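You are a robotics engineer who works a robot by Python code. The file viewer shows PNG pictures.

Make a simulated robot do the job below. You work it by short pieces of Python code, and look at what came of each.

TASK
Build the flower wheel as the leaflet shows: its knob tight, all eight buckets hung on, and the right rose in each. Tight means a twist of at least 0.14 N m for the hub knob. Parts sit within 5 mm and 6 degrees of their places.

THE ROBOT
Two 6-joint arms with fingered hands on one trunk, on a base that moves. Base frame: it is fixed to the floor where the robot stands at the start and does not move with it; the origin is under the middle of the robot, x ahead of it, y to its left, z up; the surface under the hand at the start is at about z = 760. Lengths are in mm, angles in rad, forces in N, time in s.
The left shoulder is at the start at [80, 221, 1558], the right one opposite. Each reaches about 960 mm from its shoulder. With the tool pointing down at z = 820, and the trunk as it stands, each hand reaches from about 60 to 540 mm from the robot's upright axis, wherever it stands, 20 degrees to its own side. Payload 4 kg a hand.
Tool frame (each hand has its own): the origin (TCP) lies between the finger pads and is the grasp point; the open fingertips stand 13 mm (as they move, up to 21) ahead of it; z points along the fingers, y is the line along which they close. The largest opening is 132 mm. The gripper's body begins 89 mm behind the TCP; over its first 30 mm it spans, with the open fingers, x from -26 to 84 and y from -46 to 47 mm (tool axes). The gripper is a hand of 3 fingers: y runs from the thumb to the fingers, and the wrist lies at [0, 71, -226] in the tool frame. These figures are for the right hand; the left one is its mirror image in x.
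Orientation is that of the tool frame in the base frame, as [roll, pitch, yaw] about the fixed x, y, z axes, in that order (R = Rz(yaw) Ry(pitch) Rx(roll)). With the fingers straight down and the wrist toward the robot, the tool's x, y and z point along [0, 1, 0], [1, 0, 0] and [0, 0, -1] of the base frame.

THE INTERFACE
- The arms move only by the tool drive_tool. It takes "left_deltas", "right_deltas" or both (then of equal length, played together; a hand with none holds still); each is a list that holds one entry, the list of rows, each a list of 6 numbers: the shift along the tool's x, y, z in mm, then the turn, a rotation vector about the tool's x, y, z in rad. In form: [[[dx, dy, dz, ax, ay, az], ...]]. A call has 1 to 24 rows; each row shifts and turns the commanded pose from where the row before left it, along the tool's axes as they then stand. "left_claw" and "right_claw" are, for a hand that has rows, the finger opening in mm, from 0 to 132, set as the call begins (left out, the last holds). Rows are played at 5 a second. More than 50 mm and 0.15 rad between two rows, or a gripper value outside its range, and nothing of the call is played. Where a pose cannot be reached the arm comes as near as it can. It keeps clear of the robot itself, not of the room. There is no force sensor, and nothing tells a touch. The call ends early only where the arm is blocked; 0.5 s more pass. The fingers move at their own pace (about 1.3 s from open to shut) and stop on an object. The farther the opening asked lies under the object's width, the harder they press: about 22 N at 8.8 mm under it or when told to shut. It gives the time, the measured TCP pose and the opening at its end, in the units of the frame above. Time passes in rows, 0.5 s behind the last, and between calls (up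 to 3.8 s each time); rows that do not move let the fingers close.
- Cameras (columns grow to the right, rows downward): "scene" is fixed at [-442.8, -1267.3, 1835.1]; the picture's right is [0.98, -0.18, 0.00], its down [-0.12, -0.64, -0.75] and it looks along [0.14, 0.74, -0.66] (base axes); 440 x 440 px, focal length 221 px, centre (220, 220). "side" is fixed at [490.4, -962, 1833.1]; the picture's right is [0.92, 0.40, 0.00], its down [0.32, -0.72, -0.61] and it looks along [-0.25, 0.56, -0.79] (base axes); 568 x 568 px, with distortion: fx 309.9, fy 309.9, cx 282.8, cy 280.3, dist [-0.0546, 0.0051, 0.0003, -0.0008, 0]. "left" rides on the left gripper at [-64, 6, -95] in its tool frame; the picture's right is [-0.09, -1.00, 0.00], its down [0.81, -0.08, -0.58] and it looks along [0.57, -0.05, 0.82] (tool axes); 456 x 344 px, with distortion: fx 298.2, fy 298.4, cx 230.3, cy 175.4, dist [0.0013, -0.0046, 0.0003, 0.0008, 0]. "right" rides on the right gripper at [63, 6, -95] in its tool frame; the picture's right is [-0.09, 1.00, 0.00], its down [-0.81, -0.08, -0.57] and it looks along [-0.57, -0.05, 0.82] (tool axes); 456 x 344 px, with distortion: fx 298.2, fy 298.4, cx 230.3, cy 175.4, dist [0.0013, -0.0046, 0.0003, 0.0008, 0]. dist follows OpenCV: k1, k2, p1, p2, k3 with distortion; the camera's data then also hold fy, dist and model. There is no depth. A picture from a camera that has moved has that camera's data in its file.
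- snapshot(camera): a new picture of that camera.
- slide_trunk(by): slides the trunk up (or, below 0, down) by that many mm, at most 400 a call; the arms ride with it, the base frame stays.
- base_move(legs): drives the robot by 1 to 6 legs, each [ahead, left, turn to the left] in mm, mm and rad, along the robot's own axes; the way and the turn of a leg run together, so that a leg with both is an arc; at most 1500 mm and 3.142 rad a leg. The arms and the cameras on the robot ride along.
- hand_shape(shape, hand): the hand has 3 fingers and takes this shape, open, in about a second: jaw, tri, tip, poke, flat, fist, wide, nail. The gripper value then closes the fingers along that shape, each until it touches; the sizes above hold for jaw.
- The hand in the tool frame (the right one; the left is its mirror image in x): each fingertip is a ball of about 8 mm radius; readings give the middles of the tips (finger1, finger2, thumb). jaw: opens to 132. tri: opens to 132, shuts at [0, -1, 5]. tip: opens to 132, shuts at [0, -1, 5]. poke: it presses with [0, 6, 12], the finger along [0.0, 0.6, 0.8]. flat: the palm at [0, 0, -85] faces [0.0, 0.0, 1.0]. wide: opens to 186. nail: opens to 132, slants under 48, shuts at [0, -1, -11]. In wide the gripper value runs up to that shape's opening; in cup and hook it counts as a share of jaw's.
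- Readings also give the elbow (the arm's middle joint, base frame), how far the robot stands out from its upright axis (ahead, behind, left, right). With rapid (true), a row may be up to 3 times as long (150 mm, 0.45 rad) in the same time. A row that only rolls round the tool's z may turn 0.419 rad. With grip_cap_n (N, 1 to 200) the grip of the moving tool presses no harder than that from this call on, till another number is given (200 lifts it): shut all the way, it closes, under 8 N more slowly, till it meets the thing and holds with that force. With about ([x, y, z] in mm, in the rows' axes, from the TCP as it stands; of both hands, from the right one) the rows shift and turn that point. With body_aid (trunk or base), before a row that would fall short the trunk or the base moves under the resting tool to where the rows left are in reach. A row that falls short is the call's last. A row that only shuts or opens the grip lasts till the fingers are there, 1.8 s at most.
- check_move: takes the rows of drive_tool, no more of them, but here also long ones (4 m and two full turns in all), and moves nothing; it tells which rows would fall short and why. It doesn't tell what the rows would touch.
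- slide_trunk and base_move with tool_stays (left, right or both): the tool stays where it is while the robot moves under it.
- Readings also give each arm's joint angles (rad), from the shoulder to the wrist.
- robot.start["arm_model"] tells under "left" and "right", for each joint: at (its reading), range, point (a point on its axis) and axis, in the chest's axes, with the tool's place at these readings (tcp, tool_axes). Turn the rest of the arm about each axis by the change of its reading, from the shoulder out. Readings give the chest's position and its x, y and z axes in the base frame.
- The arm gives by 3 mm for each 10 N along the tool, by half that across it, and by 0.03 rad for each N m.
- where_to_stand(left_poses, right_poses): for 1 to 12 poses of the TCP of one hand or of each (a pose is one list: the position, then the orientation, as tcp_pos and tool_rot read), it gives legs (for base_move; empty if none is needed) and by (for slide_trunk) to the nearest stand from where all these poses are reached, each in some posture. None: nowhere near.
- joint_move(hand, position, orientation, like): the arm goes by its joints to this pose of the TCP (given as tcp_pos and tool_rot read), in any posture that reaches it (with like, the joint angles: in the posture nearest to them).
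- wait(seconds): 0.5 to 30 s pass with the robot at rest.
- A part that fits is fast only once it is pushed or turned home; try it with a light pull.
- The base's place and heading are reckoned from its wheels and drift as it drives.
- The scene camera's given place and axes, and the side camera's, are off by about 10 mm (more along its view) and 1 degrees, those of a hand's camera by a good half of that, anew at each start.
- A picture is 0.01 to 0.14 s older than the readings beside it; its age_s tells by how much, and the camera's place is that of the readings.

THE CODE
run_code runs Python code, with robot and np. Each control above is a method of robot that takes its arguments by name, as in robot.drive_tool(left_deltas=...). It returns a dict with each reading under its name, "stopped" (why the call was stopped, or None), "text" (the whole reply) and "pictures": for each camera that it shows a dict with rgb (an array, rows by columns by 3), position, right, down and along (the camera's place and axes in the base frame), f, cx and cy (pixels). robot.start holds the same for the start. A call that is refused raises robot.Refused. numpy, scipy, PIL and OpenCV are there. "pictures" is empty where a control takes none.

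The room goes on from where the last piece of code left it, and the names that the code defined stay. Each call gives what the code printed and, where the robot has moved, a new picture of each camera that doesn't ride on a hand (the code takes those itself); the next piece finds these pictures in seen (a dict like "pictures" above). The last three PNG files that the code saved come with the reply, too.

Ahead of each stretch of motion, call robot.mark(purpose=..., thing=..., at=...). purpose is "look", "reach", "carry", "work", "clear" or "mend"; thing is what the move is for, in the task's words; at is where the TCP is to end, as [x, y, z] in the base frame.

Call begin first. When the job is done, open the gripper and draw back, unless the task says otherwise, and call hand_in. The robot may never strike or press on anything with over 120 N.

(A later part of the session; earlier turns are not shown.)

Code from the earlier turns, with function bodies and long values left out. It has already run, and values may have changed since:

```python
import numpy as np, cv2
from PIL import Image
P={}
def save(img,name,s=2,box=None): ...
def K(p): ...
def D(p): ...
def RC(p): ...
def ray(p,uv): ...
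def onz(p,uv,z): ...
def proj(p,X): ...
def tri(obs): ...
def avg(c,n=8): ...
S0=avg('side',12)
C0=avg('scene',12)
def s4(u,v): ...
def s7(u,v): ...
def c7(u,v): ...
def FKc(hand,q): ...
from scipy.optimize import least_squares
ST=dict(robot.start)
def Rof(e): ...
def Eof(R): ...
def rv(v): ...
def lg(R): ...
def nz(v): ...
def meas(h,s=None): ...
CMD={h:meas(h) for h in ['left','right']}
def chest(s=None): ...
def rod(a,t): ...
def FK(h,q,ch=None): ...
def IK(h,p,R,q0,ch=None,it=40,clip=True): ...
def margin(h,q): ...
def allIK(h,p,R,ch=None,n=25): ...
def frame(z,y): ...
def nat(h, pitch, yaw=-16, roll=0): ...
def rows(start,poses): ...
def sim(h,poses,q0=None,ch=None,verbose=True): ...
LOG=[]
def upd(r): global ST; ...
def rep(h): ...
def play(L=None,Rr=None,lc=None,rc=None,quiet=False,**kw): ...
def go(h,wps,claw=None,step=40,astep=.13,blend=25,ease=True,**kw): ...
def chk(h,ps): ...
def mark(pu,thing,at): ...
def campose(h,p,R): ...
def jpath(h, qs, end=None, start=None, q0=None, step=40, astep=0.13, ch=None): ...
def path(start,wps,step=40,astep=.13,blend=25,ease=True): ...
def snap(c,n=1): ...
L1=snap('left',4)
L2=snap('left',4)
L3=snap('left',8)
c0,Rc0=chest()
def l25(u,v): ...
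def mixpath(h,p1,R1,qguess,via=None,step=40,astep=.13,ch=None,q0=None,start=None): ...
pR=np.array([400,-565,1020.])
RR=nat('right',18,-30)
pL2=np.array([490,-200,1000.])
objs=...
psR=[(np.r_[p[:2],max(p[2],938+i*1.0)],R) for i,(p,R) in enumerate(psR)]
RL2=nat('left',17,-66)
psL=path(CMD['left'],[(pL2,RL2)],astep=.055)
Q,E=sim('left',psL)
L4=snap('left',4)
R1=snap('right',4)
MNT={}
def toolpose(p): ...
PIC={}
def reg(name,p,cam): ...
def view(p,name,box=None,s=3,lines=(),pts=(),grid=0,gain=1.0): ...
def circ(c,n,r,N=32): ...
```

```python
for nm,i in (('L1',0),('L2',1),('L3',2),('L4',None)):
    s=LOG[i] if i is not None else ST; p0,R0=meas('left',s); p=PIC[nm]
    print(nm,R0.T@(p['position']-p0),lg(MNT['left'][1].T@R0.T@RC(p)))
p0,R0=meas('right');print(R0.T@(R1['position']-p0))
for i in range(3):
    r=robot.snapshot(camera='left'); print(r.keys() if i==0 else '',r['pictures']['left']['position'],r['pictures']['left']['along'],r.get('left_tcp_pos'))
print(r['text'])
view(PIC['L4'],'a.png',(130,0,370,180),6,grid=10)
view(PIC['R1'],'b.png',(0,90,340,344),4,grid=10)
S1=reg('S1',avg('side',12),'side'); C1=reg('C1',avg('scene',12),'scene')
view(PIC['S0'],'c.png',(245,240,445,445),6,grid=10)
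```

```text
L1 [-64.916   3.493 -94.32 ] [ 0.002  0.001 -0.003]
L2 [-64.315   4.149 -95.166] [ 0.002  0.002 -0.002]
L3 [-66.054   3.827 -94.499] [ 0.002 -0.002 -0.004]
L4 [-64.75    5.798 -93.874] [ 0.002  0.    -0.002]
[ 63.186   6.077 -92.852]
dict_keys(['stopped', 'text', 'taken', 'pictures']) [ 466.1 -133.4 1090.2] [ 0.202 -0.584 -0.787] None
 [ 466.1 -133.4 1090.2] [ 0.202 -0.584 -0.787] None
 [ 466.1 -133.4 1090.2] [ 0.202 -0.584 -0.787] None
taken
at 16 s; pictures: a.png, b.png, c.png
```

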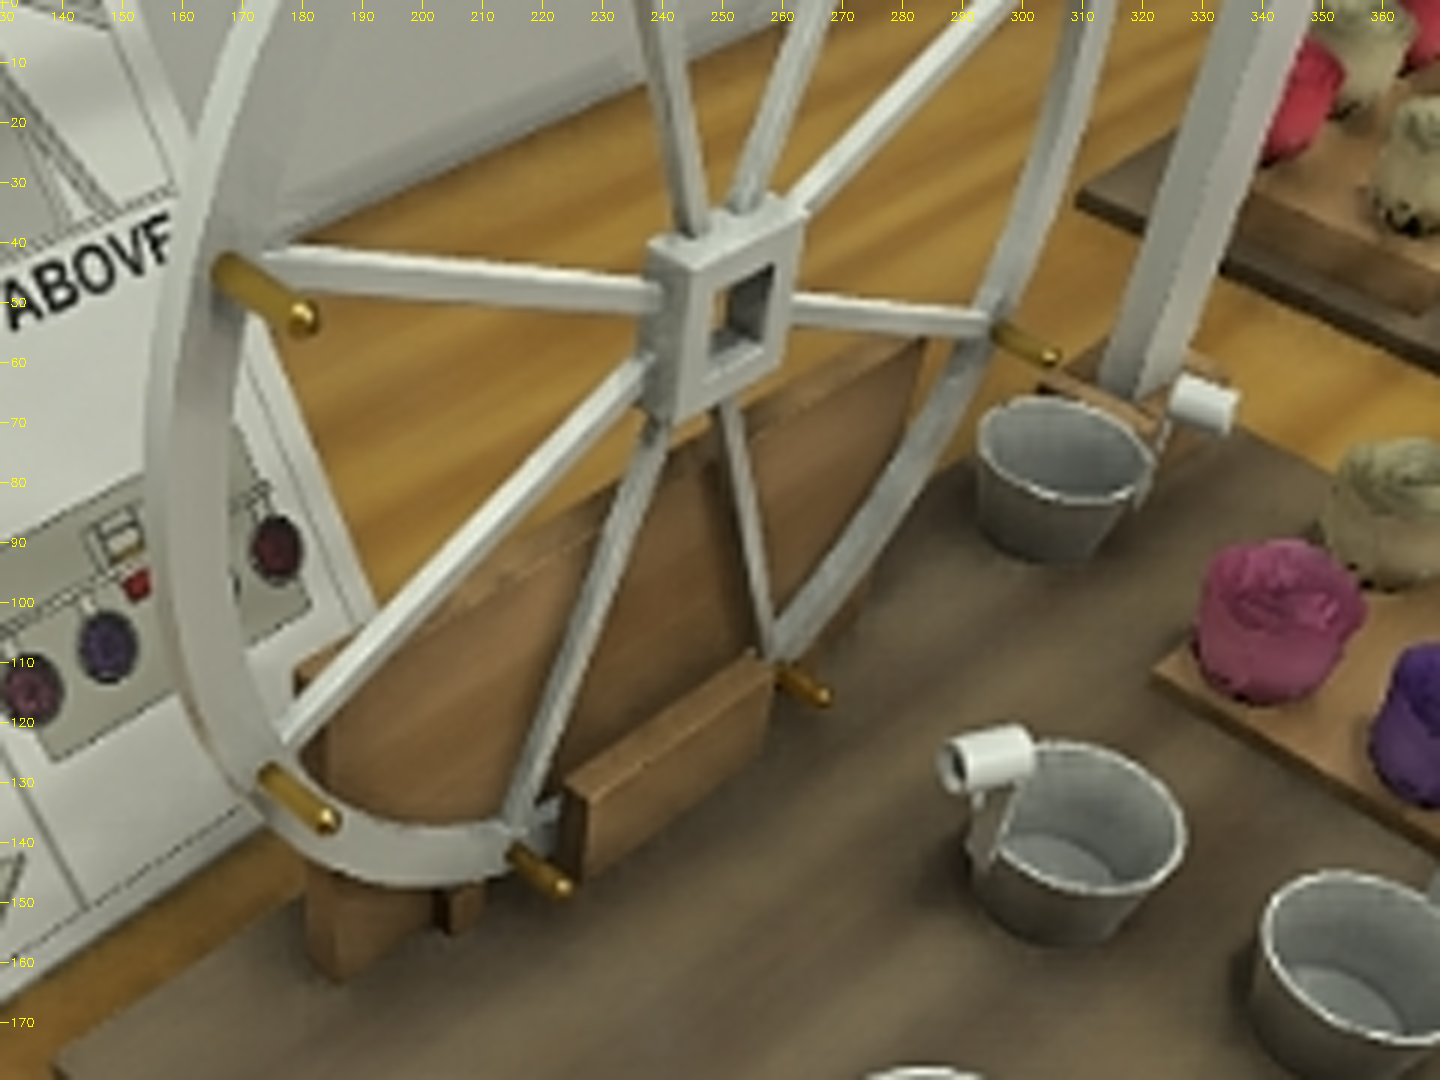

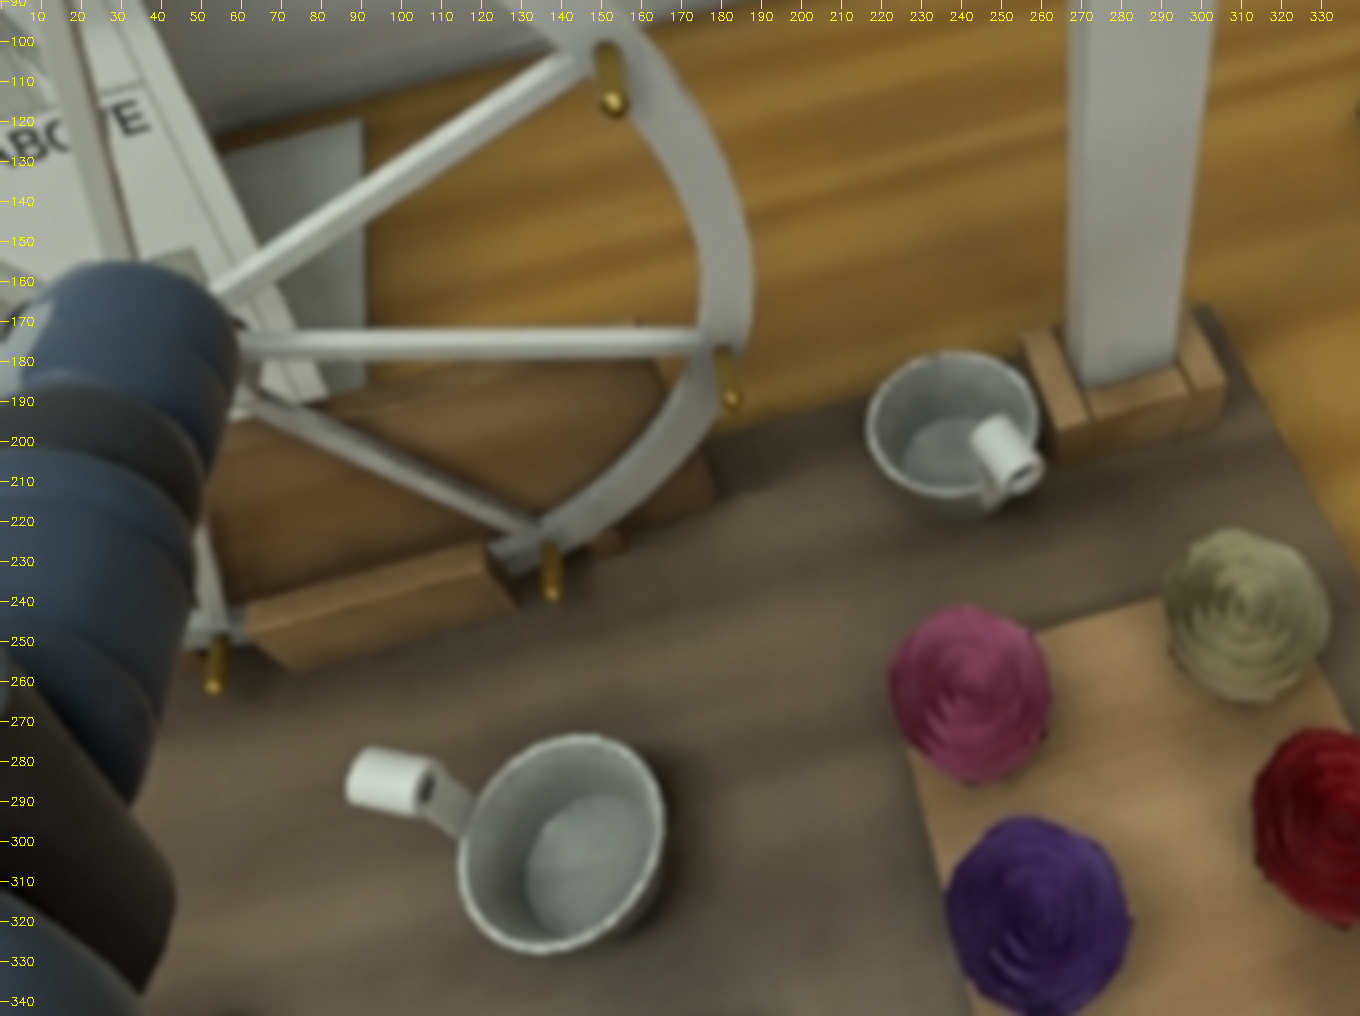

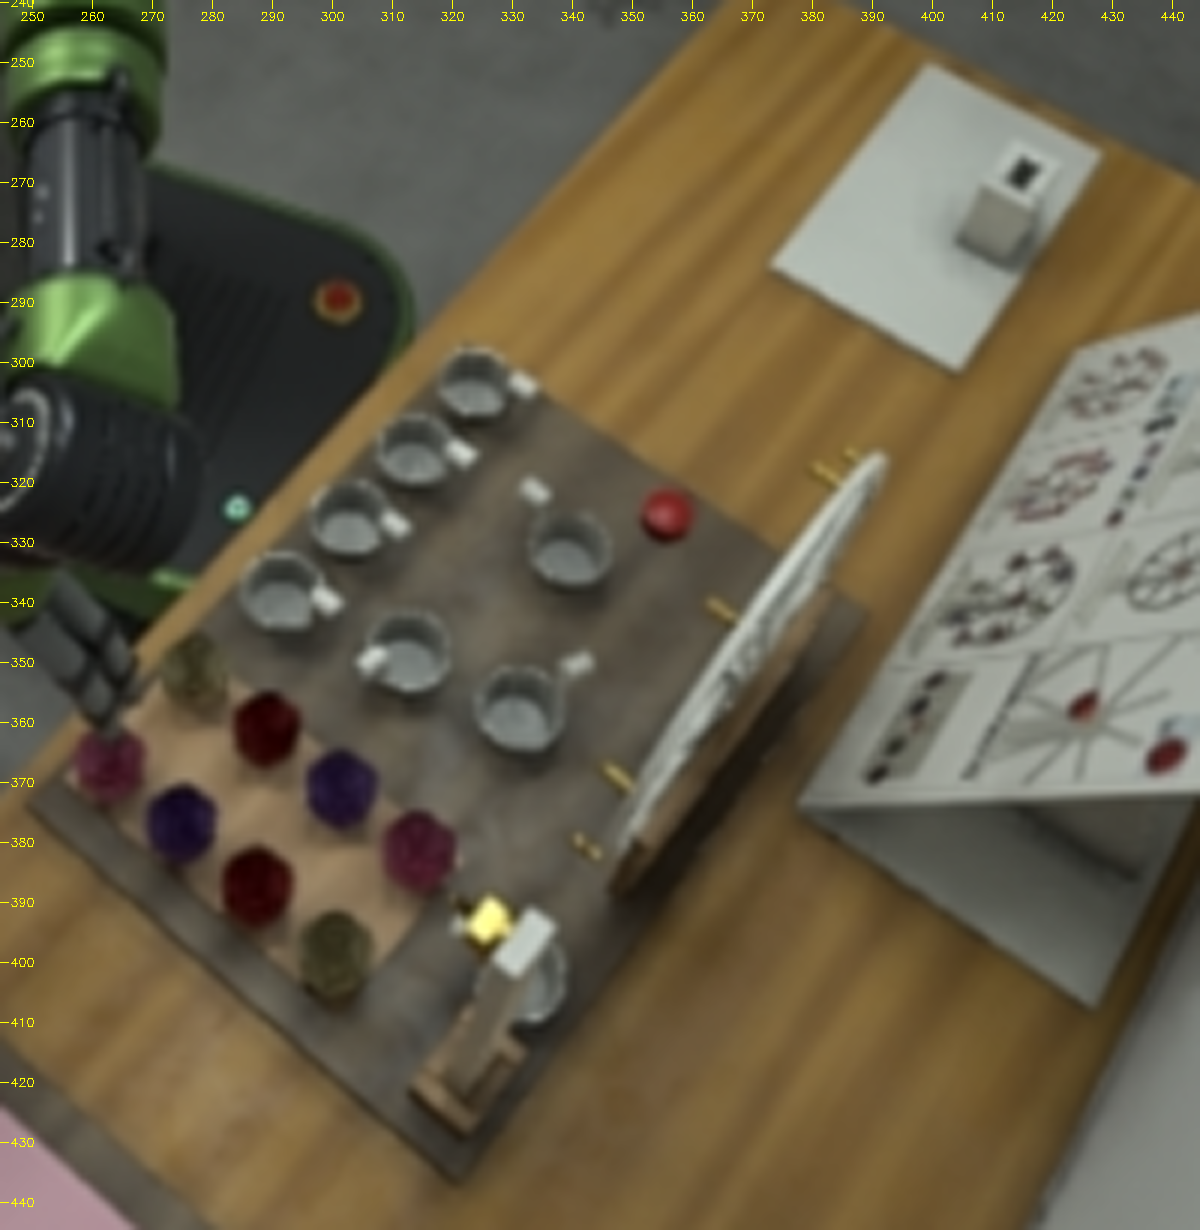

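```python
MNT['left']=(np.array([-64.3,5.6,-95.]),MNT['left'][1]@rv([.0016,0,-.002])); MNT['right']=(np.array([63.2,6.0,-94.6]),MNT['right'][1])
CAL={c:np.zeros(6) for c in ('left','right','side','scene')}; NOI={}
def setcam(p,cal=None,noi=None):
    cal=CAL[p['cam']] if cal is None else cal; noi=NOI.get(p['name'],np.zeros(6)) if noi is None else noi
    if 'R0' not in p: p['R0']=RC(p['raw'])
    R0=p['R0']; R=rv(noi[3:])@R0@rv(cal[3:]); o=p['raw']['position']+R0@cal[:3]+noi[:3]
    return o,R
def apply_cal():
    for p in PIC.values():
        o,R=setcam(p); p.update(position=o,right=R[:,0],down=R[:,1],along=R[:,2])
def pj(p,o,R,X):
    Xc=(np.atleast_2d(X)-o)@R; x=Xc[:,0]/Xc[:,2]; y=Xc[:,1]/Xc[:,2]; k=D(p); r2=x*x+y*y; g=1+k[0]*r2+k[1]*r2*r2
    return np.c_[p['f']*(x*g+2*k[2]*x*y+k[3]*(r2+2*x*x))+p['cx'],p.get('fy',p['f'])*(y*g+k[2]*(r2+2*y*y)+2*k[3]*x*y)+p['cy']]
OBS=[]
def ob(pic,s,org,sig=.5,**k):
    for nm,xy in k.items(): OBS.append((pic,nm,(np.array(xy,float)+.5)/s-.5+np.array(org),sig))
ob('L4',6,(130,0),p157=(302,316),p202=(325,819),p247=(560,885),p292=(820,696),p337=(1048,354),trayFL=(55,1070),tray2=(1077,193),s7=(987,759),s8=(1203,405),lipTR=(773,668),lipTL=(584,801),lipBL=(584,878),bbTR=(925,338),holdFL=(1150,432))
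ob('L4',3,(0,0),s1=(985,815),s2=(1085,680),s3=(1162,570),s4=(1230,480),s5=(950,603),s6=(1147,407),knob=(687,661))
ob('R1',4,(0,90),.6,p337=(731,398),p292=(552,591),p247=(213,685),s7=(391,781),s8=(1008,453),trayFR=(1208,305),lipTR=(484,562),lipTL=(245,622),lipBL=(297,672),bbTR=(640,320),holdFL=(1055,432),standB=(361,120),leafBR=(328,397))
ob('R1',3,(0,0),.7,tray2=(1022,347))
ob('S0',6,(245,240),.4,s1=(522,384),s2=(461,454),s3=(396,524),s4=(326,599),s5=(535,490),s6=(372,660),s7=(577,664),knob=(667,513),trayFL=(868,620),trayFR=(455,1180),plFL=(1102,155),plNL=(929,63),plFR=(958,372),plNR=(770,263),leafBL=(1075,351),leafBR=(798,804),standB=(1095,1008))
ob('S0',4,(230,230),.5,leafTL=(1046,195),leafTR=(880,568))
ob('L3',3,(0,0),leafTL=(13,74),leafTR=(1154,130),p157=(1084,722),p202=(964,892),p247=(1085,965),trayFL=(790,871),plFR=(268,997),lipTL=(1129,930))
ob('L1',2.5,(0,0),plFL=(315,307),plNL=(208,656),plFR=(896,402),plNR=(895,765),leafBL=(749,264),sTL=(545,290),sTR=(701,315),sBR=(690,417),sBL=(525,391),footR=(655,477),footL=(526,456),hTL=(574,329),hTR=(661,342),hBR=(657,380),hBL=(567,366))
ob('L2',2.5,(0,0),plFR=(580,534),leafBL=(453,421),sTL=(193,462),sTR=(333,472),sBR=(319,565),sBL=(162,552),footR=(346,622),footL=(222,613),hTL=(216,493),hTR=(294,499),hBR=(286,534),hBL=(204,528),trayFL=(977,500))
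# leaflet patches
def gray(p): return cv2.cvtColor(p['rgb'],cv2.COLOR_RGB2GRAY).astype(np.float32)
apply_cal()
def tp_(nm): return tri([(PIC[a],uv) for a,n_,uv,s in OBS if n_==nm])[0]
A_,B_,C_=tp_('leafTL'),tp_('leafTR'),tp_('leafBL'); ex=nz(B_-A_); ey=nz((C_-A_)-ex*((C_-A_)@ex)); print(np.linalg.norm(B_-A_),np.linalg.norm(C_-A_))
gx,gy=np.meshgrid(np.arange(0,440.),np.arange(0,380.)); G=A_+gx[...,None]*ex+gy[...,None]*ey
def ortho(p,G):
    uv=proj(p,G.reshape(-1,3)).reshape(*G.shape[:2],2).astype(np.float32); im=cv2.remap(gray(p),uv[...,0],uv[...,1],cv2.INTER_CUBIC,borderValue=0); return im
O={k:ortho(PIC[k],G) for k in ('L1','L2','L3','L4')}
ref=cv2.GaussianBlur(O['L3'],(0,0),1); cs=cv2.goodFeaturesToTrack(ref,120,.02,16,blockSize=9).reshape(-1,2).astype(int); cnt={}
for i,(x,y) in enumerate(cs):
    if x<24 or y<24 or x>400 or y>330: continue
    T=ref[y-10:y+11,x-10:x+11]; got=[]
    for k in ('L1','L2','L4'):
        W=cv2.GaussianBlur(O[k],(0,0),1)[y-22:y+23,x-22:x+23]; m=cv2.matchTemplate(W,T,cv2.TM_CCOEFF_NORMED); j,l=np.unravel_index(m.argmax(),m.shape)
        if m.max()>.93 and 0<j<24 and 0<l<24:
            dx=l-12+.5*(m[j,l-1]-m[j,l+1])/(m[j,l-1]-2*m[j,l]+m[j,l+1]); dy=j-12+.5*(m[j-1,l]-m[j+1,l])/(m[j-1,l]-2*m[j,l]+m[j+1,l])
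            got.append((k,proj(PIC[k],A_+(x+dx)*ex+(y+dy)*ey))); cnt[k]=cnt.get(k,0)+1
    if got:
        for k,uv in got+[('L3',proj(PIC['L3'],A_+x*ex+y*ey))]: OBS.append((k,'lf%d'%i,uv,.3))
print(cnt)
PT={}
def BA(extra=None,verbose=True):
    from collections import Counter
    from scipy.sparse import lil_matrix
    c=Counter(o[1] for o in OBS); names=[n for n in c if c[n]>1]; pics=sorted({o[0] for o in OBS}); cams=list(CAL)
    for n in names:
        if n not in PT: PT[n]=tp_(n)
    x0=np.r_[np.concatenate([CAL[k] for k in cams]),np.concatenate([NOI.get(k,np.zeros(6)) for k in pics]),np.concatenate([PT[n] for n in names])]
    n1=24;n2=24+6*len(pics); grp={k:[o for o in OBS if o[0]==k and c[o[1]]>1] for k in pics}
    idx={k:np.array([names.index(o[1]) for o in grp[k]],int) for k in pics}; uv={k:np.array([o[2] for o in grp[k]]) for k in pics}; sg={k:np.array([o[3] for o in grp[k]]) for k in pics}
    sc=np.r_[[4,4,5,.01,.01,.01]*2,[8,8,15,.017,.017,.017]*2,np.concatenate([[.5,.5,.5,.0012,.0012,.0012] if PIC[k]['cam'] in MNT else [.01]*3+[1e-5]*3 for k in pics])]
    def res(x,raw=False):
        X=x[n2:].reshape(-1,3); out=[]
        for i,k in enumerate(pics):
            p=PIC[k]; j=cams.index(p['cam']); o,R=setcam(p,x[6*j:6*j+6],x[n1+6*i:n1+6*i+6]); e=(pj(p,o,R,X[idx[k]])-uv[k])
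            if raw: out.append(e); continue
            e=e/sg[k][:,None]; out.append((np.sign(e)*np.sqrt(8*(np.sqrt(1+e*e/4)-1))).ravel())
        if raw: return out
        out.append(x[:n2]/sc)
        if extra: out.append(extra(dict(zip(names,X)),{k:x[6*j:6*j+6] for j,k in enumerate(cams)}))
        return np.concatenate(out)
    r=least_squares(res,x0,x_scale=np.r_[sc,np.ones(len(x0)-n2)],method='lm',max_nfev=15*len(x0)); x=r.x
    sd=np.sqrt(np.diag(np.linalg.inv(r.jac.T@r.jac)))
    for j,k in enumerate(cams): CAL[k]=x[6*j:6*j+6]; print(k,CAL[k][:3],CAL[k][3:]*1000,'sd',sd[6*j:6*j+3].round(1),(sd[6*j+3:6*j+6]*1000).round(1))
    for i,k in enumerate(pics): NOI[k]=x[n1+6*i:n1+6*i+6]
    for n,X in zip(names,x[n2:].reshape(-1,3)): PT[n]=X
    for k,e in zip(pics,res(x,True)):
        if verbose: print(k,'rms %.2f'%np.sqrt((e**2).mean()),NOI[k][:3].round(1),(NOI[k][3:]*1000).round(1),[(o[1],ee.round(1).tolist()) for o,ee in zip(grp[k],e) if np.abs(ee).max()>1.2])
    apply_cal()
def flat(X,cal):
    z=np.array([X[n][2] for n in ('plFL','plNL','plFR','plNR','footL','footR')]); z2=np.array([X[n][2] for n in ('trayFL','trayFR','tray2','lipBL')]); z3=np.array([X[n][2] for n in ('sTL','sTR','sBR','sBL')]); z4=np.array([X['s%d'%i][2] for i in range(1,9)])
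    return np.r_[(z-z.mean())/.5,(z2-z2.mean())/.7,(z3-z3.mean())/.5,(z4-z4.mean())/.5]
import time;t=time.time();BA(flat);print(time.time()-t)
for n in PT:
    if n[:2]!='lf': print(n,PT[n].round(1))
```

```text
413.7469267998203 294.7456867392275
{'L2': 52, 'L4': 31, 'L1': 10}
left [ 2.513 -4.859 -1.89 ] [ 0.225 -0.842 12.353] sd [1.1 1.6 2. ] [2.3 2.5 3.2]
right [0.779 3.048 9.464] [8.31  1.323 3.292] sd [2.8 2.5 3. ] [5.9 5.9 4.1]
side [-9.644  1.732 -0.294] [ 0.483 13.408 -0.209] sd [5.  4.8 6.8] [4.  4.1 4.3]
scene [0. 0. 0.] [0. 0. 0.] sd [ 8.  8. 15.] [17. 17. 17.]
L1 rms 0.73 [-0.2 -0.   0.5] [-0.9  0.   0. ] [('lf50', [0.2, -5.0])]
L2 rms 0.54 [ 0.4  0.2 -0.1] [ 0.7 -0.1  0.3] [('sBR', [-1.3, -0.4]), ('lf88', [0.4, -3.1]), ('lf106', [0.0, -4.8])]
L3 rms 0.98 [ 0.1  0.  -0.6] [0.6 0.8 0.4] [('lf31', [2.8, 0.3]), ('lf44', [8.3, -2.1]), ('lf88', [-7.0, -0.5])]
L4 rms 1.21 [-0.3 -0.2  0.2] [-0.9 -0.4 -0.6] [('bbTR', [-0.6, -1.8]), ('lf44', [-1.0, 11.4]), ('lf88', [0.9, 3.6])]
R1 rms 0.51 [ 0.  -0.  -0.1] [-0.  -0.1 -0.1] [('bbTR', [0.3, 2.0])]
S0 rms 0.42 [-0. -0. -0.] [ 0. -0. -0.] [('leafBR', [0.6, -1.6])]
20.25039005279541
p157 [ 594.2 -338.7  957.3]
p202 [ 595.4 -337.4  858.5]
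p247 [ 575.  -405.6  787.2]
p292 [ 544.6 -500.4  788. ]
p337 [ 521.6 -566.3  859.4]
trayFL [ 655.7 -316.2  770.4]
tray2 [ 566.4 -845.7  771.4]
s7 [ 494.4 -454.   827.3]
s8 [ 484.5 -623.8  827.5]
lipTR [ 555.7 -488.5  801.5]
lipTL [ 577.8 -423.1  800.2]
lipBL [ 575.5 -423.1  771.9]
bbTR [ 553.1 -556.2  862.3]
holdFL [ 496.7 -647.6  801.4]
s1 [ 405.1 -276.8  827.4]
s2 [ 384.3 -341.1  827.3]
s3 [ 364.9 -404.9  827.3]
s4 [ 343.7 -469.4  827.3]
s5 [ 435.8 -349.5  827.5]
s6 [ 382.5 -496.8  827.5]
knob [ 518.3 -305.3  786. ]
trayFR [ 523.1 -731.6  771.6]
standB [ 826.9 -508.3  764.4]
leafBR [ 638.1 -467.1  806. ]
plFL [746.1 139.4 772.6]
plNL [605.1 179.1 772.7]
plFR [ 676.4 -106.8  772.5]
plNR [535.4 -65.7 772.6]
leafBL [751.2 -56.  772.7]
leafTL [ 893.5  -96.5 1030.7]
leafTR [ 785.6 -499.8 1028.6]
sTL [705.7  46.7 839.6]
sTR [691.2  -5.5 839.7]
sBR [654.3   3.6 838.9]
sBL [669.2  57.  839.3]
footR [654.5   4.8 772.7]
footL [669.2  56.5 772.7]
hTL [689.8  38.3 840.1]
hTR [681.6   9.9 840.8]
hBR [668.1  13.4 840. ]
hBL [676.2  42.4 839.8]
at 16 s; pictures: none, as the robot has not moved
```

```python
bad={'lf50','lf88','lf106','lf31','lf44','bbTR'}
OBS[:]=[o for o in OBS if o[1] not in bad and not (o[1][:2]=='lf' and int(o[1][2:])%2 and not any(q[1]==o[1] and q[0]=='L1' for q in OBS))]
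BA(flat)
def toolpose(p):
    h=p['cam']; o,Rt=MNT[h]; R=RC(p['raw'])@Rt.T; n_=NOI.get(p['name'],np.zeros(6)); return p['raw']['position']+n_[:3]-rv(n_[3:])@R@o,rv(n_[3:])@R
ims=[]
for nm,h in (('L4','left'),('R1','right')):
    p=PIC[nm]; tp,tR=toolpose(p)
    T=[tp+tR@np.array(t) for t in ST[h+'_fingertips']]
    ims.append(view(p,None,(0,80,456,260),s=3,lines=[circ(t,t-p['position'],8) for t in T],gain=1.3))
Image.fromarray(np.vstack(ims)).save('a.png')
```

```text
left [ 0.52  -5.022 -0.482] [-1.816 -0.963  9.208] sd [1.2 1.6 2. ] [2.6 2.6 3.2]
right [ 0.682  0.811 10.868] [ 4.153 -1.257  0.993] sd [2.9 2.6 3. ] [6.  5.9 4.1]
side [-6.869  2.369 -0.753] [-0.808 11.643 -2.973] sd [5.  4.8 6.9] [4.  4.1 4.3]
scene [0. 0. 0.] [0. 0. 0.] sd [ 8.  8. 15.] [17. 17. 17.]
L1 rms 0.21 [-0.2 -0.   0.3] [-0.1 -0.  -0.4] []
L2 rms 0.20 [ 0.3  0.2 -0.1] [ 0.2 -0.1  0.4] [('sBR', [-1.3, -0.4])]
L3 rms 0.11 [ 0.1  0.1 -0.5] [-0.1  0.7  0.8] []
L4 rms 0.21 [-0.3 -0.2  0.4] [-0.3 -0.4 -1. ] [('lipBL', [-0.0, 1.3])]
R1 rms 0.33 [ 0.  -0.  -0.1] [-0.  -0.1 -0. ] []
S0 rms 0.42 [-0. -0. -0.] [ 0. -0. -0.] [('leafBR', [0.7, -1.8])]
at 16 s; pictures: a.png
```

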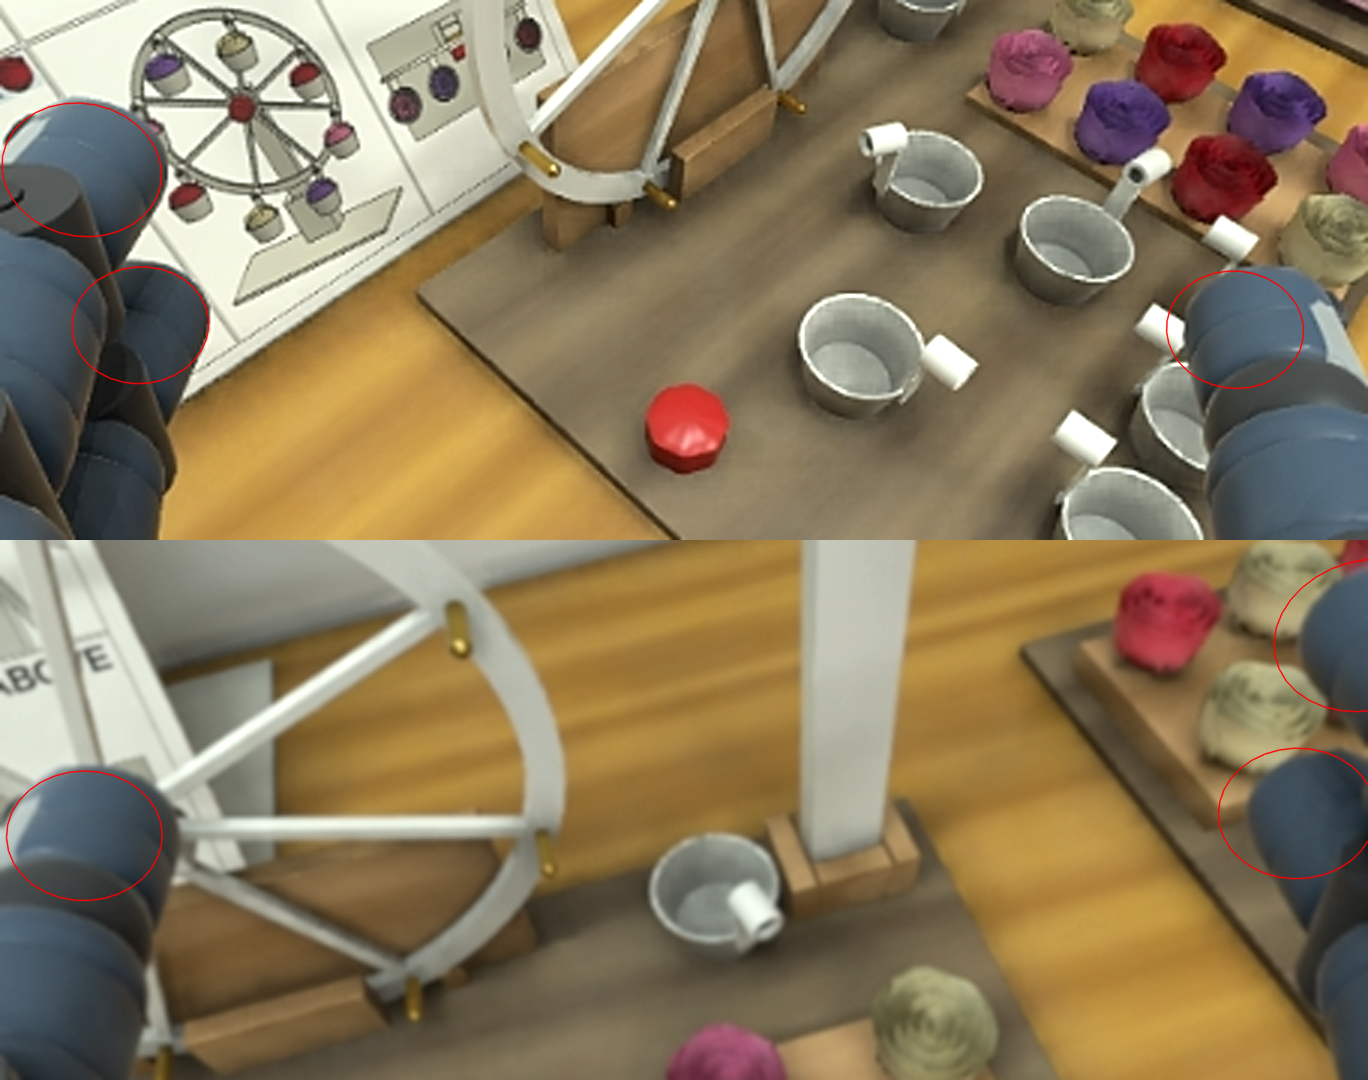

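```python
TIPO={'left':[(0,(90,100)),(0,(130,111)),(0,(165,160)),(1,(150,263)),(1,(185,275)),(1,(210,315)),(2,(1260,267)),(2,(1215,280)),(2,(1185,335))],
'right':[(2,(95,226)),(2,(145,243)),(2,(180,300)),(1,(1320,212)),(1,(1275,232)),(1,(1249,275)),(0,(1301,105)),(0,(1320,55))]}
TIP0={h:np.array(robot.start[h+'_fingertips']) for h in TIPO}
TIPR={h:[(i,nz(np.r_[cv2.undistortPoints(((np.array(xy)+.5)/3-.5+[0,80]).reshape(1,1,2),K(P[h]),D(P[h])).ravel(),1])) for i,xy in TIPO[h]] for h in TIPO}
def tipres(cal):
    out=[]
    for h in TIPO:
        o,Rt=MNT[h]; o=o+Rt@cal[h][:3]; R=Rt@rv(cal[h][3:])
        for i,d in TIPR[h]: out.append(np.linalg.norm(np.cross(TIP0[h][i]-o,R@d))-8.1)
    return np.array(out)
def extra(X,cal): return np.r_[flat(X,cal),tipres(cal)/.6]
BA(extra); print(tipres(CAL))
for n in PT:
    if n[:2]!='lf': print(n,PT[n].round(1),end='; ')
ims=[]
for nm,h in (('L4','left'),('R1','right')):
    p=PIC[nm]; tp,tR=toolpose(p)
    T=[tp+tR@np.array(t) for t in ST[h+'_fingertips']]
    ims.append(view(p,None,(0,80,456,260),s=2,lines=[circ(t,t-p['position'],8) for t in T],gain=1.3))
Image.fromarray(np.vstack(ims)).save('a.png')
view(PIC['R1'],'b.png',(240,0,340,215),6,grid=10,gain=1.2)
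```

```text
left [-0.764 -4.884  1.186] [-1.756 -1.735  6.829] sd [0.5 0.4 0.6] [2.3 2.1 1.7]
right [-2.241  0.631 12.297] [ 5.215  0.269 -2.065] sd [0.9 0.6 0.6] [4.7 5.  2.5]
side [-3.902  2.539  1.146] [-2.041 10.581 -4.841] sd [4.5 4.4 5.3] [3.8 3.8 3.4]
scene [0. 0. 0.] [0. 0. 0.] sd [ 8.  8. 15.] [17. 17. 17.]
L1 rms 0.20 [-0.1 -0.1  0.4] [-0.3 -0.2 -0.4] []
L2 rms 0.21 [ 0.2  0.1 -0.1] [-0.1 -0.1  0.3] [('sBR', [-1.3, -0.4])]
L3 rms 0.12 [ 0.1  0.1 -0.5] [0.  0.8 0.7] []
L4 rms 0.23 [-0.3  0.1  0.4] [-0.2 -0.3 -0.6] [('lipBL', [-0.1, 1.4])]
R1 rms 0.33 [ 0.  -0.1 -0.2] [-0.1  0.  -0.2] []
S0 rms 0.43 [-0. -0. -0.] [ 0. -0. -0.] [('leafBR', [0.7, -1.8])]
[-0.383  0.002  0.014  0.005 -0.065 -0.257  0.42  -0.233 -0.378  0.398 -0.095  0.311 -0.199 -0.623 -0.43   0.416  0.594]
p157 [ 597.8 -337.4  954.4]; p202 [ 598.5 -335.7  856.1]; p247 [ 578.1 -404.   785.4]; p292 [ 548.8 -498.8  785.3]; p337 [ 526.6 -565.   856.6]; trayFL [ 658.6 -314.6  767.3]; tray2 [ 572.4 -845.2  768.2]; s7 [ 498.4 -452.5  824.6]; s8 [ 489.6 -623.1  824.6]; lipTR [ 559.8 -486.8  798.9]; lipTL [ 581.  -421.3  798.3]; lipBL [ 579.2 -421.3  769. ]; bbTR [ 553.1 -556.2  862.3]; holdFL [ 501.9 -647.2  798. ]; s1 [ 408.3 -276.9  824.6]; s2 [ 387.9 -341.3  824.5]; s3 [ 368.7 -405.3  824.5]; s4 [ 347.9 -469.8  824.5]; s5 [ 439.4 -349.3  824.7]; s6 [ 386.8 -496.9  824.7]; knob [ 521.6 -304.7  782.9]; trayFR [ 528.6 -731.2  768.6]; standB [ 831.8 -505.4  760.9]; leafBR [ 642.1 -465.   803.6]; plFL [747.5 143.4 767.3]; plNL [605.7 182.8 767.4]; plFR [ 678.9 -104.6  767.3]; plNR [536.6 -64.1 767.3]; leafBL [753.6 -53.1 767.6]; leafTL [ 895.7  -93.  1026.9]; leafTR [ 789.9 -496.9 1026.2]; sTL [707.6  50.  834.6]; sTR [693.4  -2.6 834.7]; sBR [656.2   6.4 833.9]; sBL [670.9  60.1 834.3]; footR [656.2   7.4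 767.4]; footL [670.7  59.6 767.4]; hTL [691.7  41.5 835.1]; hTR [683.6  12.8 835.9]; hBR [670.   16.3 835.1]; hBL [678.1  45.5 834.8];
at 16 s; pictures: a.png, b.png
```

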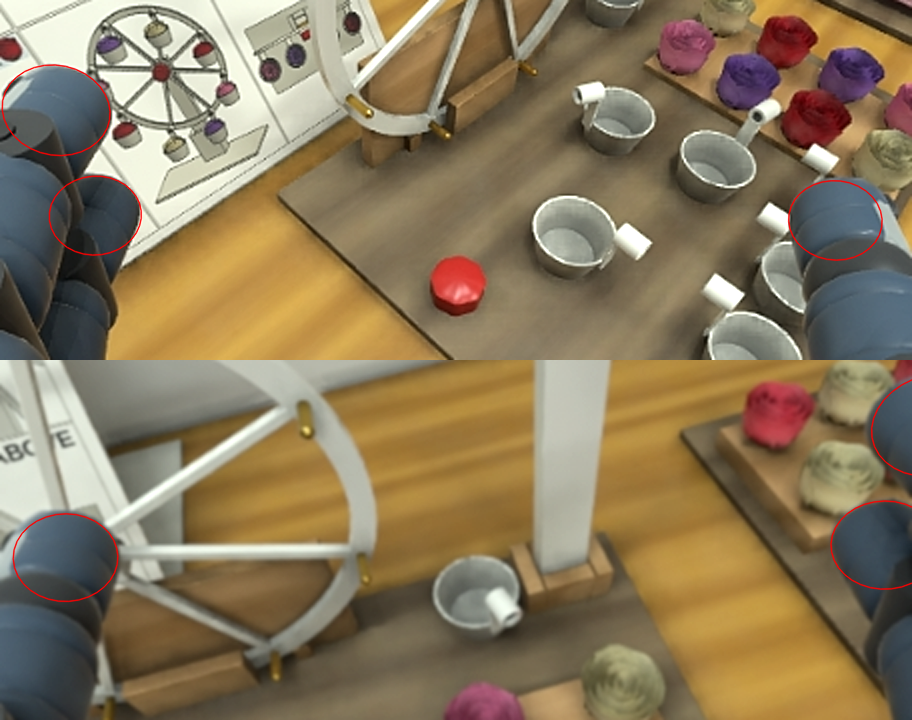

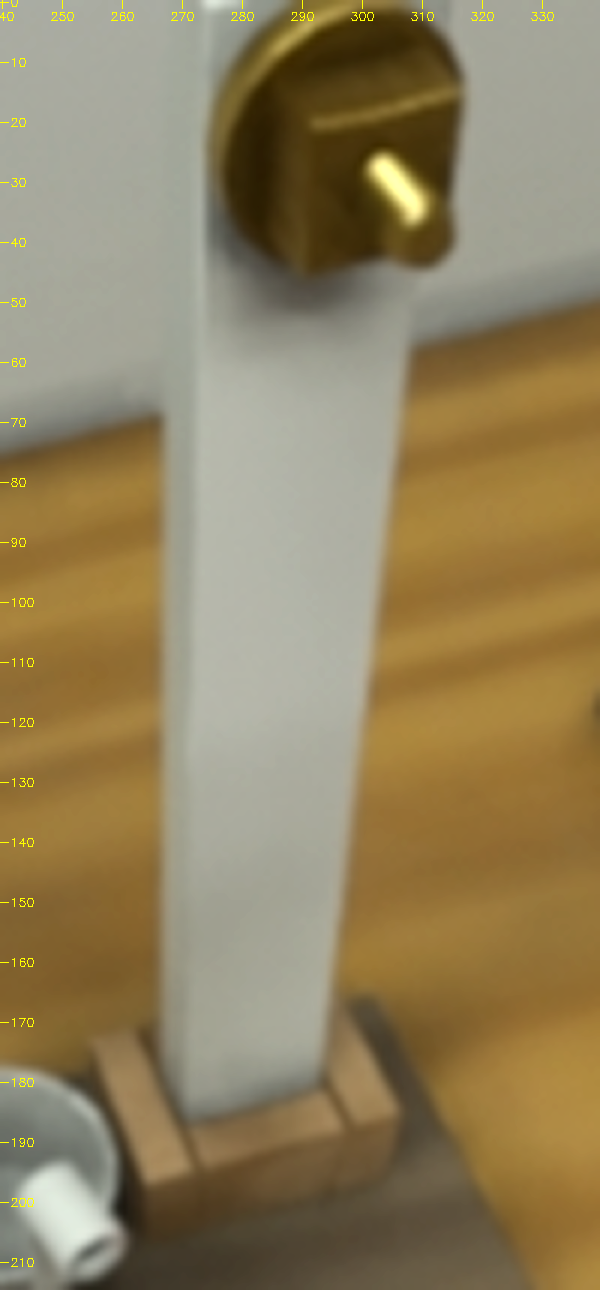

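```python
from scipy.ndimage import map_coordinates, gaussian_filter
def imgf(p,sm=.6):
    k='f%g'%sm
    if k not in p: p[k]=gaussian_filter(np.sqrt(p['rgb'].astype(float)/255)*255,(sm,sm,0))
    return p[k]
def seg(a,b,n=12,t0=.08,t1=.92):
    a=np.array(a,float);b=np.array(b,float);t=np.linspace(t0,t1,n)[:,None]; return a+(b-a)*t
def cp(p): return np.array(p['position']),RC(p)
def fit(model,x0,sig,pics,ws=(4,3,2,1.5),mask=None,thr=2.0,ridge=(),xp=None,extra=None,verbose=True):
    # model(x,p)-> list of polylines (points on edges); returns x
    x=np.array(x0,float); sig=np.array(sig,float); xp=x.copy() if xp is None else np.array(xp,float); cps=[cp(p) for p in pics]
    for w in ws:
        data=[]
        for p,(o,R) in zip(pics,cps):
            ls=model(x,p); uv=[pj(p,o,R,l) for l in ls]; tg=np.vstack([np.gradient(u,axis=0) for u in uv]); rd=np.concatenate([np.full(len(u),i in ridge) for i,u in enumerate(uv)]); uv=np.vstack(uv)
            n=np.c_[-tg[:,1],tg[:,0]]; n/=np.linalg.norm(n,axis=1)[:,None]+1e-9
            s=np.arange(-w-1,w+1.01,.25); pts=uv[:,None]+n[:,None]*s[None,:,None]; I=imgf(p)
            pr=np.stack([map_coordinates(I[...,c],[pts[...,1],pts[...,0]],order=1,mode='nearest') for c in range(3)],-1)
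            g=np.linalg.norm(pr[:,4:]-pr[:,:-4],axis=2)/np.sqrt(3); ss=s[2:-2]
            if rd.any():
                m_=pr.mean(2); pad=np.pad(m_,((0,0),(4,4)),'edge'); rg=(2*m_-pad[:,8:]-pad[:,:-8])[:,2:-2]; g=np.where(rd[:,None],rg,g)
            from scipy.ndimage import gaussian_filter1d
            g=gaussian_filter1d(g,1.2,axis=1); gw=g*np.exp(-.5*(ss/(1.3*w))**2); k=gw.argmax(1); i=np.arange(len(k))
            for _ in range(3):
                k=np.clip(k,1,len(ss)-2); k=k+(g[i,k+1]>g[i,k]).astype(int)*(g[i,k+1]>=g[i,k-1])-(g[i,k-1]>g[i,k]).astype(int)*(g[i,k-1]>g[i,k+1])
            ok=(k>0)&(k<len(ss)-1); k=np.clip(k,1,len(ss)-2); a,b,c=g[i,k-1],g[i,k],g[i,k+1]
            off=ss[k]+.25*np.clip(.5*(a-c)/(a-2*b+c-1e-9),-1,1); H_,W_=I.shape[:2]
            ok&=(b>thr)&(uv[:,0]>2)&(uv[:,0]<W_-3)&(uv[:,1]>2)&(uv[:,1]<H_-3)
            if mask: ok&=mask(p,uv)
            data.append((uv+n*off[:,None],n,ok*np.minimum(1,b/(4*thr))))
        def res(y,raw=False):
            out=[((pj(p,o,R,np.vstack(model(y,p)))-t)*n).sum(1)*(wt if not raw else 1) for p,(o,R),(t,n,wt) in zip(pics,cps,data)]
            if raw: return out
            e=np.concatenate(out)/.6; c=max(.6,w/2.5); e=np.sign(e)*c*np.sqrt(np.log1p((e/c)**2))
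            return np.r_[e,(y-xp)/sig,extra(y) if extra else []]
        r=least_squares(res,x,x_scale=sig,diff_step=None,max_nfev=20); x=r.x
    fit.sd=np.sqrt(np.diag(np.linalg.pinv(r.jac.T@r.jac))); fit.data=data
    if verbose: print('fit',x.round(3),'\n sd',fit.sd.round(3),[(p['name'],int((d[2]>0).sum()),round(float(np.median(np.abs(e[d[2]>0]))),2)) for p,d,e in zip(pics,data,res(x,True)) if (d[2]>0).any()])
    return x
def pose6(x): return np.array(x[:3]),rv([0,0,np.radians(x[3])])@rv([np.radians(x[4]),np.radians(x[5]),0])
def tf(T,X): return T[0]+np.asarray(X,float)@T[1].T
def inv(T): return -T[1].T@T[0],T[1].T
def mul(A,B): return A[0]+A[1]@B[0],A[1]@B[1]
def montage(ims,name,cols=3):
    h=max(i.shape[0] for i in ims); w=max(i.shape[1] for i in ims); ims=[np.pad(i,((0,h-i.shape[0]),(0,w-i.shape[1]),(0,0))) for i in ims]
    while len(ims)%cols: ims.append(np.zeros_like(ims[0]))
    Image.fromarray(np.vstack([np.hstack(ims[i:i+cols]) for i in range(0,len(ims),cols)])).save(name)
def auto(p,lines,pad=12,size=600,gain=1.1,draw=True,pts=()):
    uv=proj(p,np.vstack([l[0] if isinstance(l,tuple) else l for l in lines])); H_,W_=p['rgb'].shape[:2]
    lo=np.clip(uv.min(0)-pad,0,[W_-20,H_-20]); hi=np.clip(uv.max(0)+pad,lo+20,[W_,H_]); s=min(12,size/max(hi-lo))
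    return view(p,None,(*lo,*hi),s,lines if draw else (),pts,gain=gain,grid=10 if s>4 else 20)
def towerm(x,p):
    T=pose6([x[0],x[1],768,x[2],x[3],x[4]]); t,w,H=x[5]/2,x[6]/2,x[7]; L=[]
    if p['cam'] in ('left','right'):
        for a,b in ((t,w),(-t,w),(-t,-w)): L.append(seg((a,b,45),(a,b,200),20))
    else:
        c=[(t,w,H),(-t,w,H),(-t,-w,H),(t,-w,H)]
        for i in (0,2,3): L.append(seg(c[i],c[(i+1)%4],4,.25,.75))
    return [tf(T,l) for l in L]
print(onz(PIC['R1'],[270.5,186],798),onz(PIC['R1'],[293.5,181.5],798))
xt=fit(towerm,[514,-677,-17,0,0,14,28,245],[5,5,2,1,1,3,3,10],[PIC['R1'],PIC['L4'],PIC['S0']],ws=(5,4,3,2,1.5))
def sockm(x,p):
    T=pose6([x[0],x[1],x[2],x[3],0,0]); a,b,t,w,h=x[4]/2,x[5]/2,x[6]/2,x[7]/2,x[8]; L=[]
    L+=[seg((a,b,0),(a,-b,0)),seg((a,b,0),(-a,b,0)),seg((a,-b,0),(-a,-b,0)),seg((-a,b,0),(-a,-b,0))]
    L+=[seg((t,w,0),(t,-w,0),8),seg((t,w,0),(-t,w,0),5),seg((t,-w,0),(-t,-w,0),5),seg((-t,w,0),(-t,-w,0),8)]
    L+=[seg((-a,b,0),(-a,b,-h)),seg((-a,b,-h),(-a,-b,-h))]
    f,n_,l,r=x[9:13]; L+=[seg((f,l,-h),(n_,l,-h),20),seg((f,r,-h),(n_,r,-h),20),seg((f,-60,-h),(f,r,-h),12),seg((f,l,-h),(f,60,-h),12),seg((n_,l,-h),(n_,r,-h),30)]
    return [tf(T,l) for l in L]
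xs=fit(sockm,[681.5,28.8,834.5,-15.5,38.5,55,14,30,67,33,-114,128,-128],[3,3,3,2]+[3]*9,[PIC['L1'],PIC['L2']],ws=(3,2,1.5,1.2),mask=lambda p,uv:(uv[:,0]>72))
montage([auto(PIC[k],towerm(xt,PIC[k]),size=500) for k in ('R1','L4','S0')],'a.png')
montage([auto(PIC[k],sockm(xs,PIC[k])[:10]) for k in ('L1','L2')]+[auto(PIC[k],sockm(xs,PIC[k])[:10],draw=False,gain=1) for k in ('L1','L2')],'b.png',2)
```

```text
[ 510.487 -664.038  798.   ] [ 499.697 -690.723  798.   ]
fit [ 519.134 -685.723  -15.338   -0.172    0.188    0.176   37.227  241.181] 
 sd [0.65  0.642 1.106 0.2   0.328 0.357 0.441 2.552] [('R1', 58, 0.05), ('L4', 35, 0.16), ('S0', 8, 0.04)]
fit [ 681.609   28.966  835.791  -15.663   38.636   54.213   16.417   30.15    69.502   34.128 -114.945  129.052 -129.395] 
 sd [0.18  0.083 0.365 0.055 0.207 0.186 0.378 0.331 0.436 0.244 0.206 0.231 0.197] [('L1', 183, 0.09), ('L2', 110, 0.16)]
at 16 s; pictures: a.png, b.png
```

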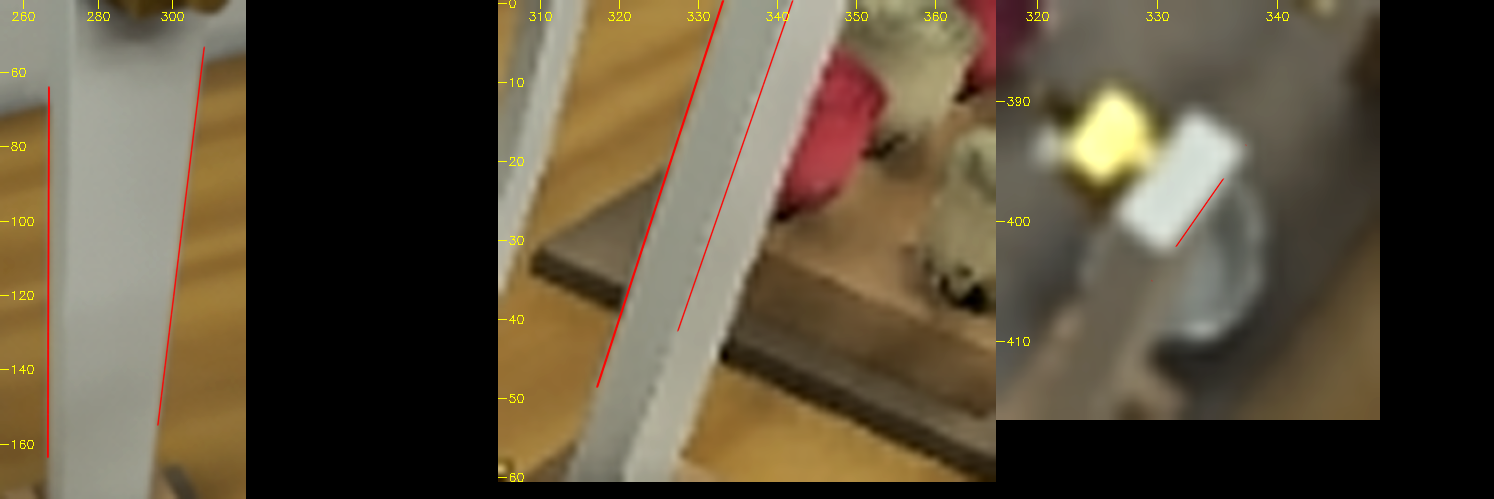

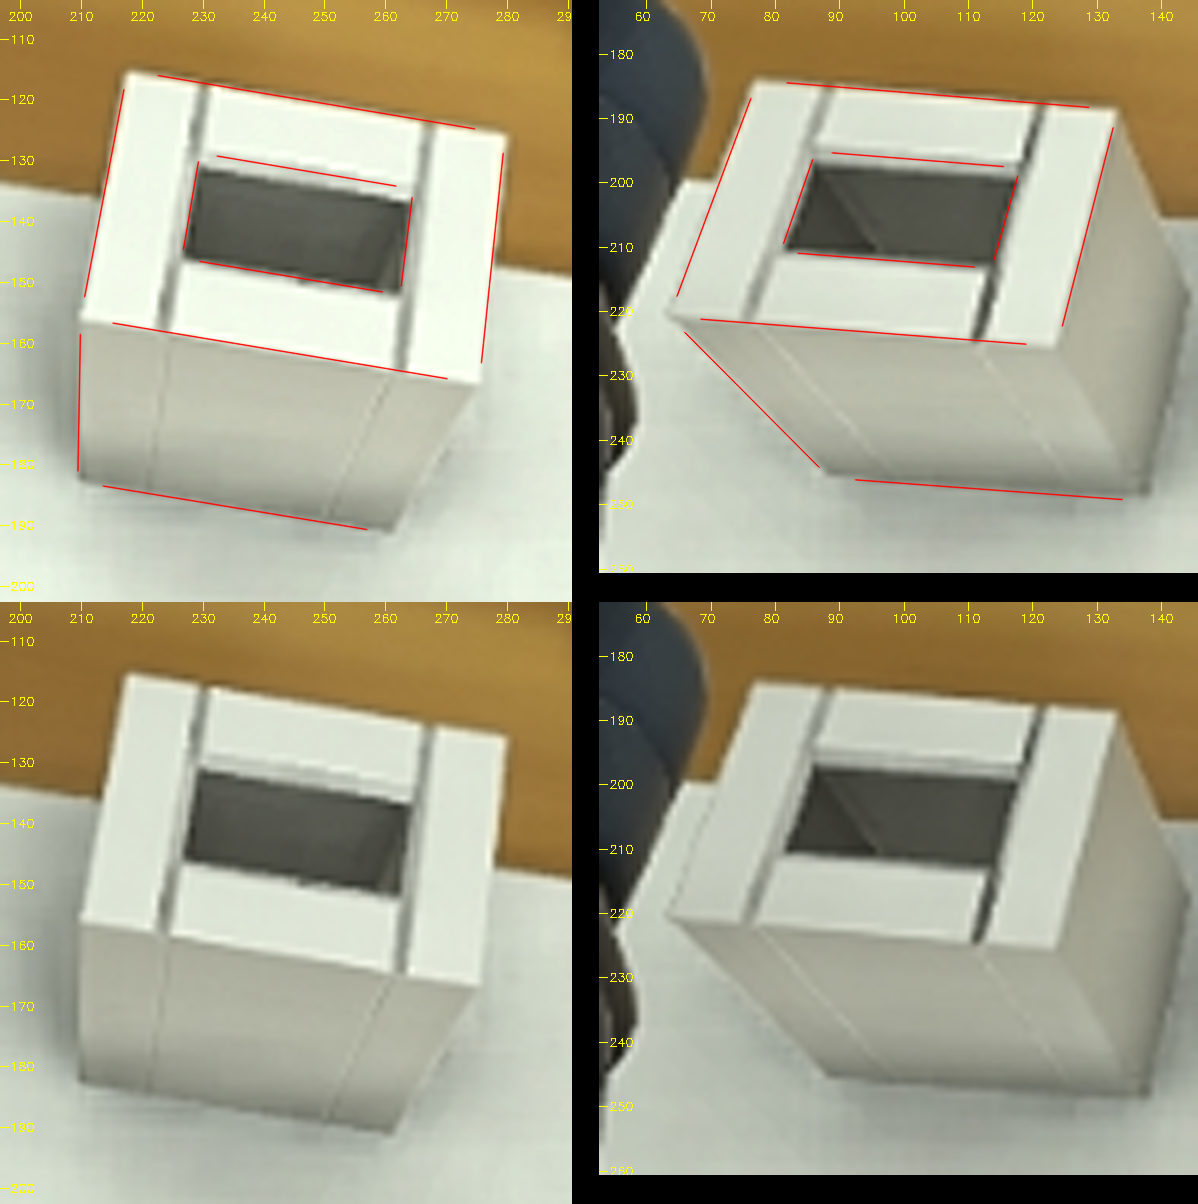

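```python
def towerm(x,p):
    T=pose6([x[0],x[1],768,x[2],x[3],x[4]]); t,w,H=x[5]/2,x[6]/2,x[7]; L=[]
    if p['cam'] in ('left','right'):
        for a,b in ((t,w),(-t,-w)): L.append(seg((a,b,45),(a,b,200),20))
        if p['cam']=='left': L.append(seg((-t,w,45),(-t,w,200),20))
    else:
        c=[(t,w,H),(-t,w,H),(-t,-w,H),(t,-w,H)]
        for i in (0,2,3): L.append(seg(c[i],c[(i+1)%4],4,.25,.75))
    return [tf(T,l) for l in L]
xt=fit(towerm,[512.5,-679.6,-17,0,0,13.5,29,245],[3,3,2,.5,.5,.3,.3,10],[PIC['R1'],PIC['L4'],PIC['S0']],ws=(2.5,2,1.5))
Tt=pose6([xt[0],xt[1],768,xt[2],xt[3],xt[4]])
def onplane(p,uv,X,n):
    d=ray(p,uv); o=p['position']; return o+d*((np.array(X)-o)@n/(d@n))[...,None]
f6=lambda a,b:(np.array([a,b])+.5)/6-.5+[240,0]
for d in (12,16,20,24,28):
    print(d,[tf(inv(Tt),onplane(PIC['R1'],f6(*q),tf(Tt,(-6.75-d,0,0)),Tt[1][:,0])).round(1) for q in ((308,125),(463,92),(306,275),(423,235))])
print(tf(inv(Tt),tri([(PIC['R1'],f6(423,235)),(PIC['S0'],np.array([321.3,393.2]))])[0]))
print(tf(inv(Tt),tri([(PIC['R1'],f6(208,8)),(PIC['S0'],np.array([332.5,390.7]))])[0]))
montage([auto(PIC[k],towerm(xt,PIC[k]),size=500) for k in ('R1','L4','S0')],'a.png')
```

```text
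fit [ 513.193 -679.899  -17.262   -0.136    0.238   13.608   29.49   239.038] 
 sd [0.469 0.558 0.885 0.196 0.27  0.248 0.192 2.445] [('R1', 39, 0.1), ('L4', 35, 0.1), ('S0', 12, 0.21)]
12 [array([-18.8,   6.9, 232.5]), array([-18.7, -11.3, 232.3]), array([-18.8,   5.9, 214.8]), array([-18.7,  -8.6, 216.4])]
16 [array([-22.8,   8.6, 234.6]), array([-22.7,  -9.2, 234.4]), array([-22.8,   7.6, 217.3]), array([-22.7,  -6.5, 218.9])]
20 [array([-26.8,  10.3, 236.7]), array([-26.7,  -7.1, 236.5]), array([-26.8,   9.4, 219.7]), array([-26.7,  -4.5, 221.3])]
24 [array([-30.7,  12.1, 238.8]), array([-30.8,  -5. , 238.6]), array([-30.8,  11.1, 222.2]), array([-30.8,  -2.4, 223.7])]
28 [array([-34.8,  13.8, 240.9]), array([-34.7,  -2.8, 240.7]), array([-34.8,  12.9, 224.7]), array([-34.7,  -0.3, 226.2])]
[-27.867  -4.719 221.567]
[ -7.304  13.694 241.357]
at 16 s; pictures: a.png
```

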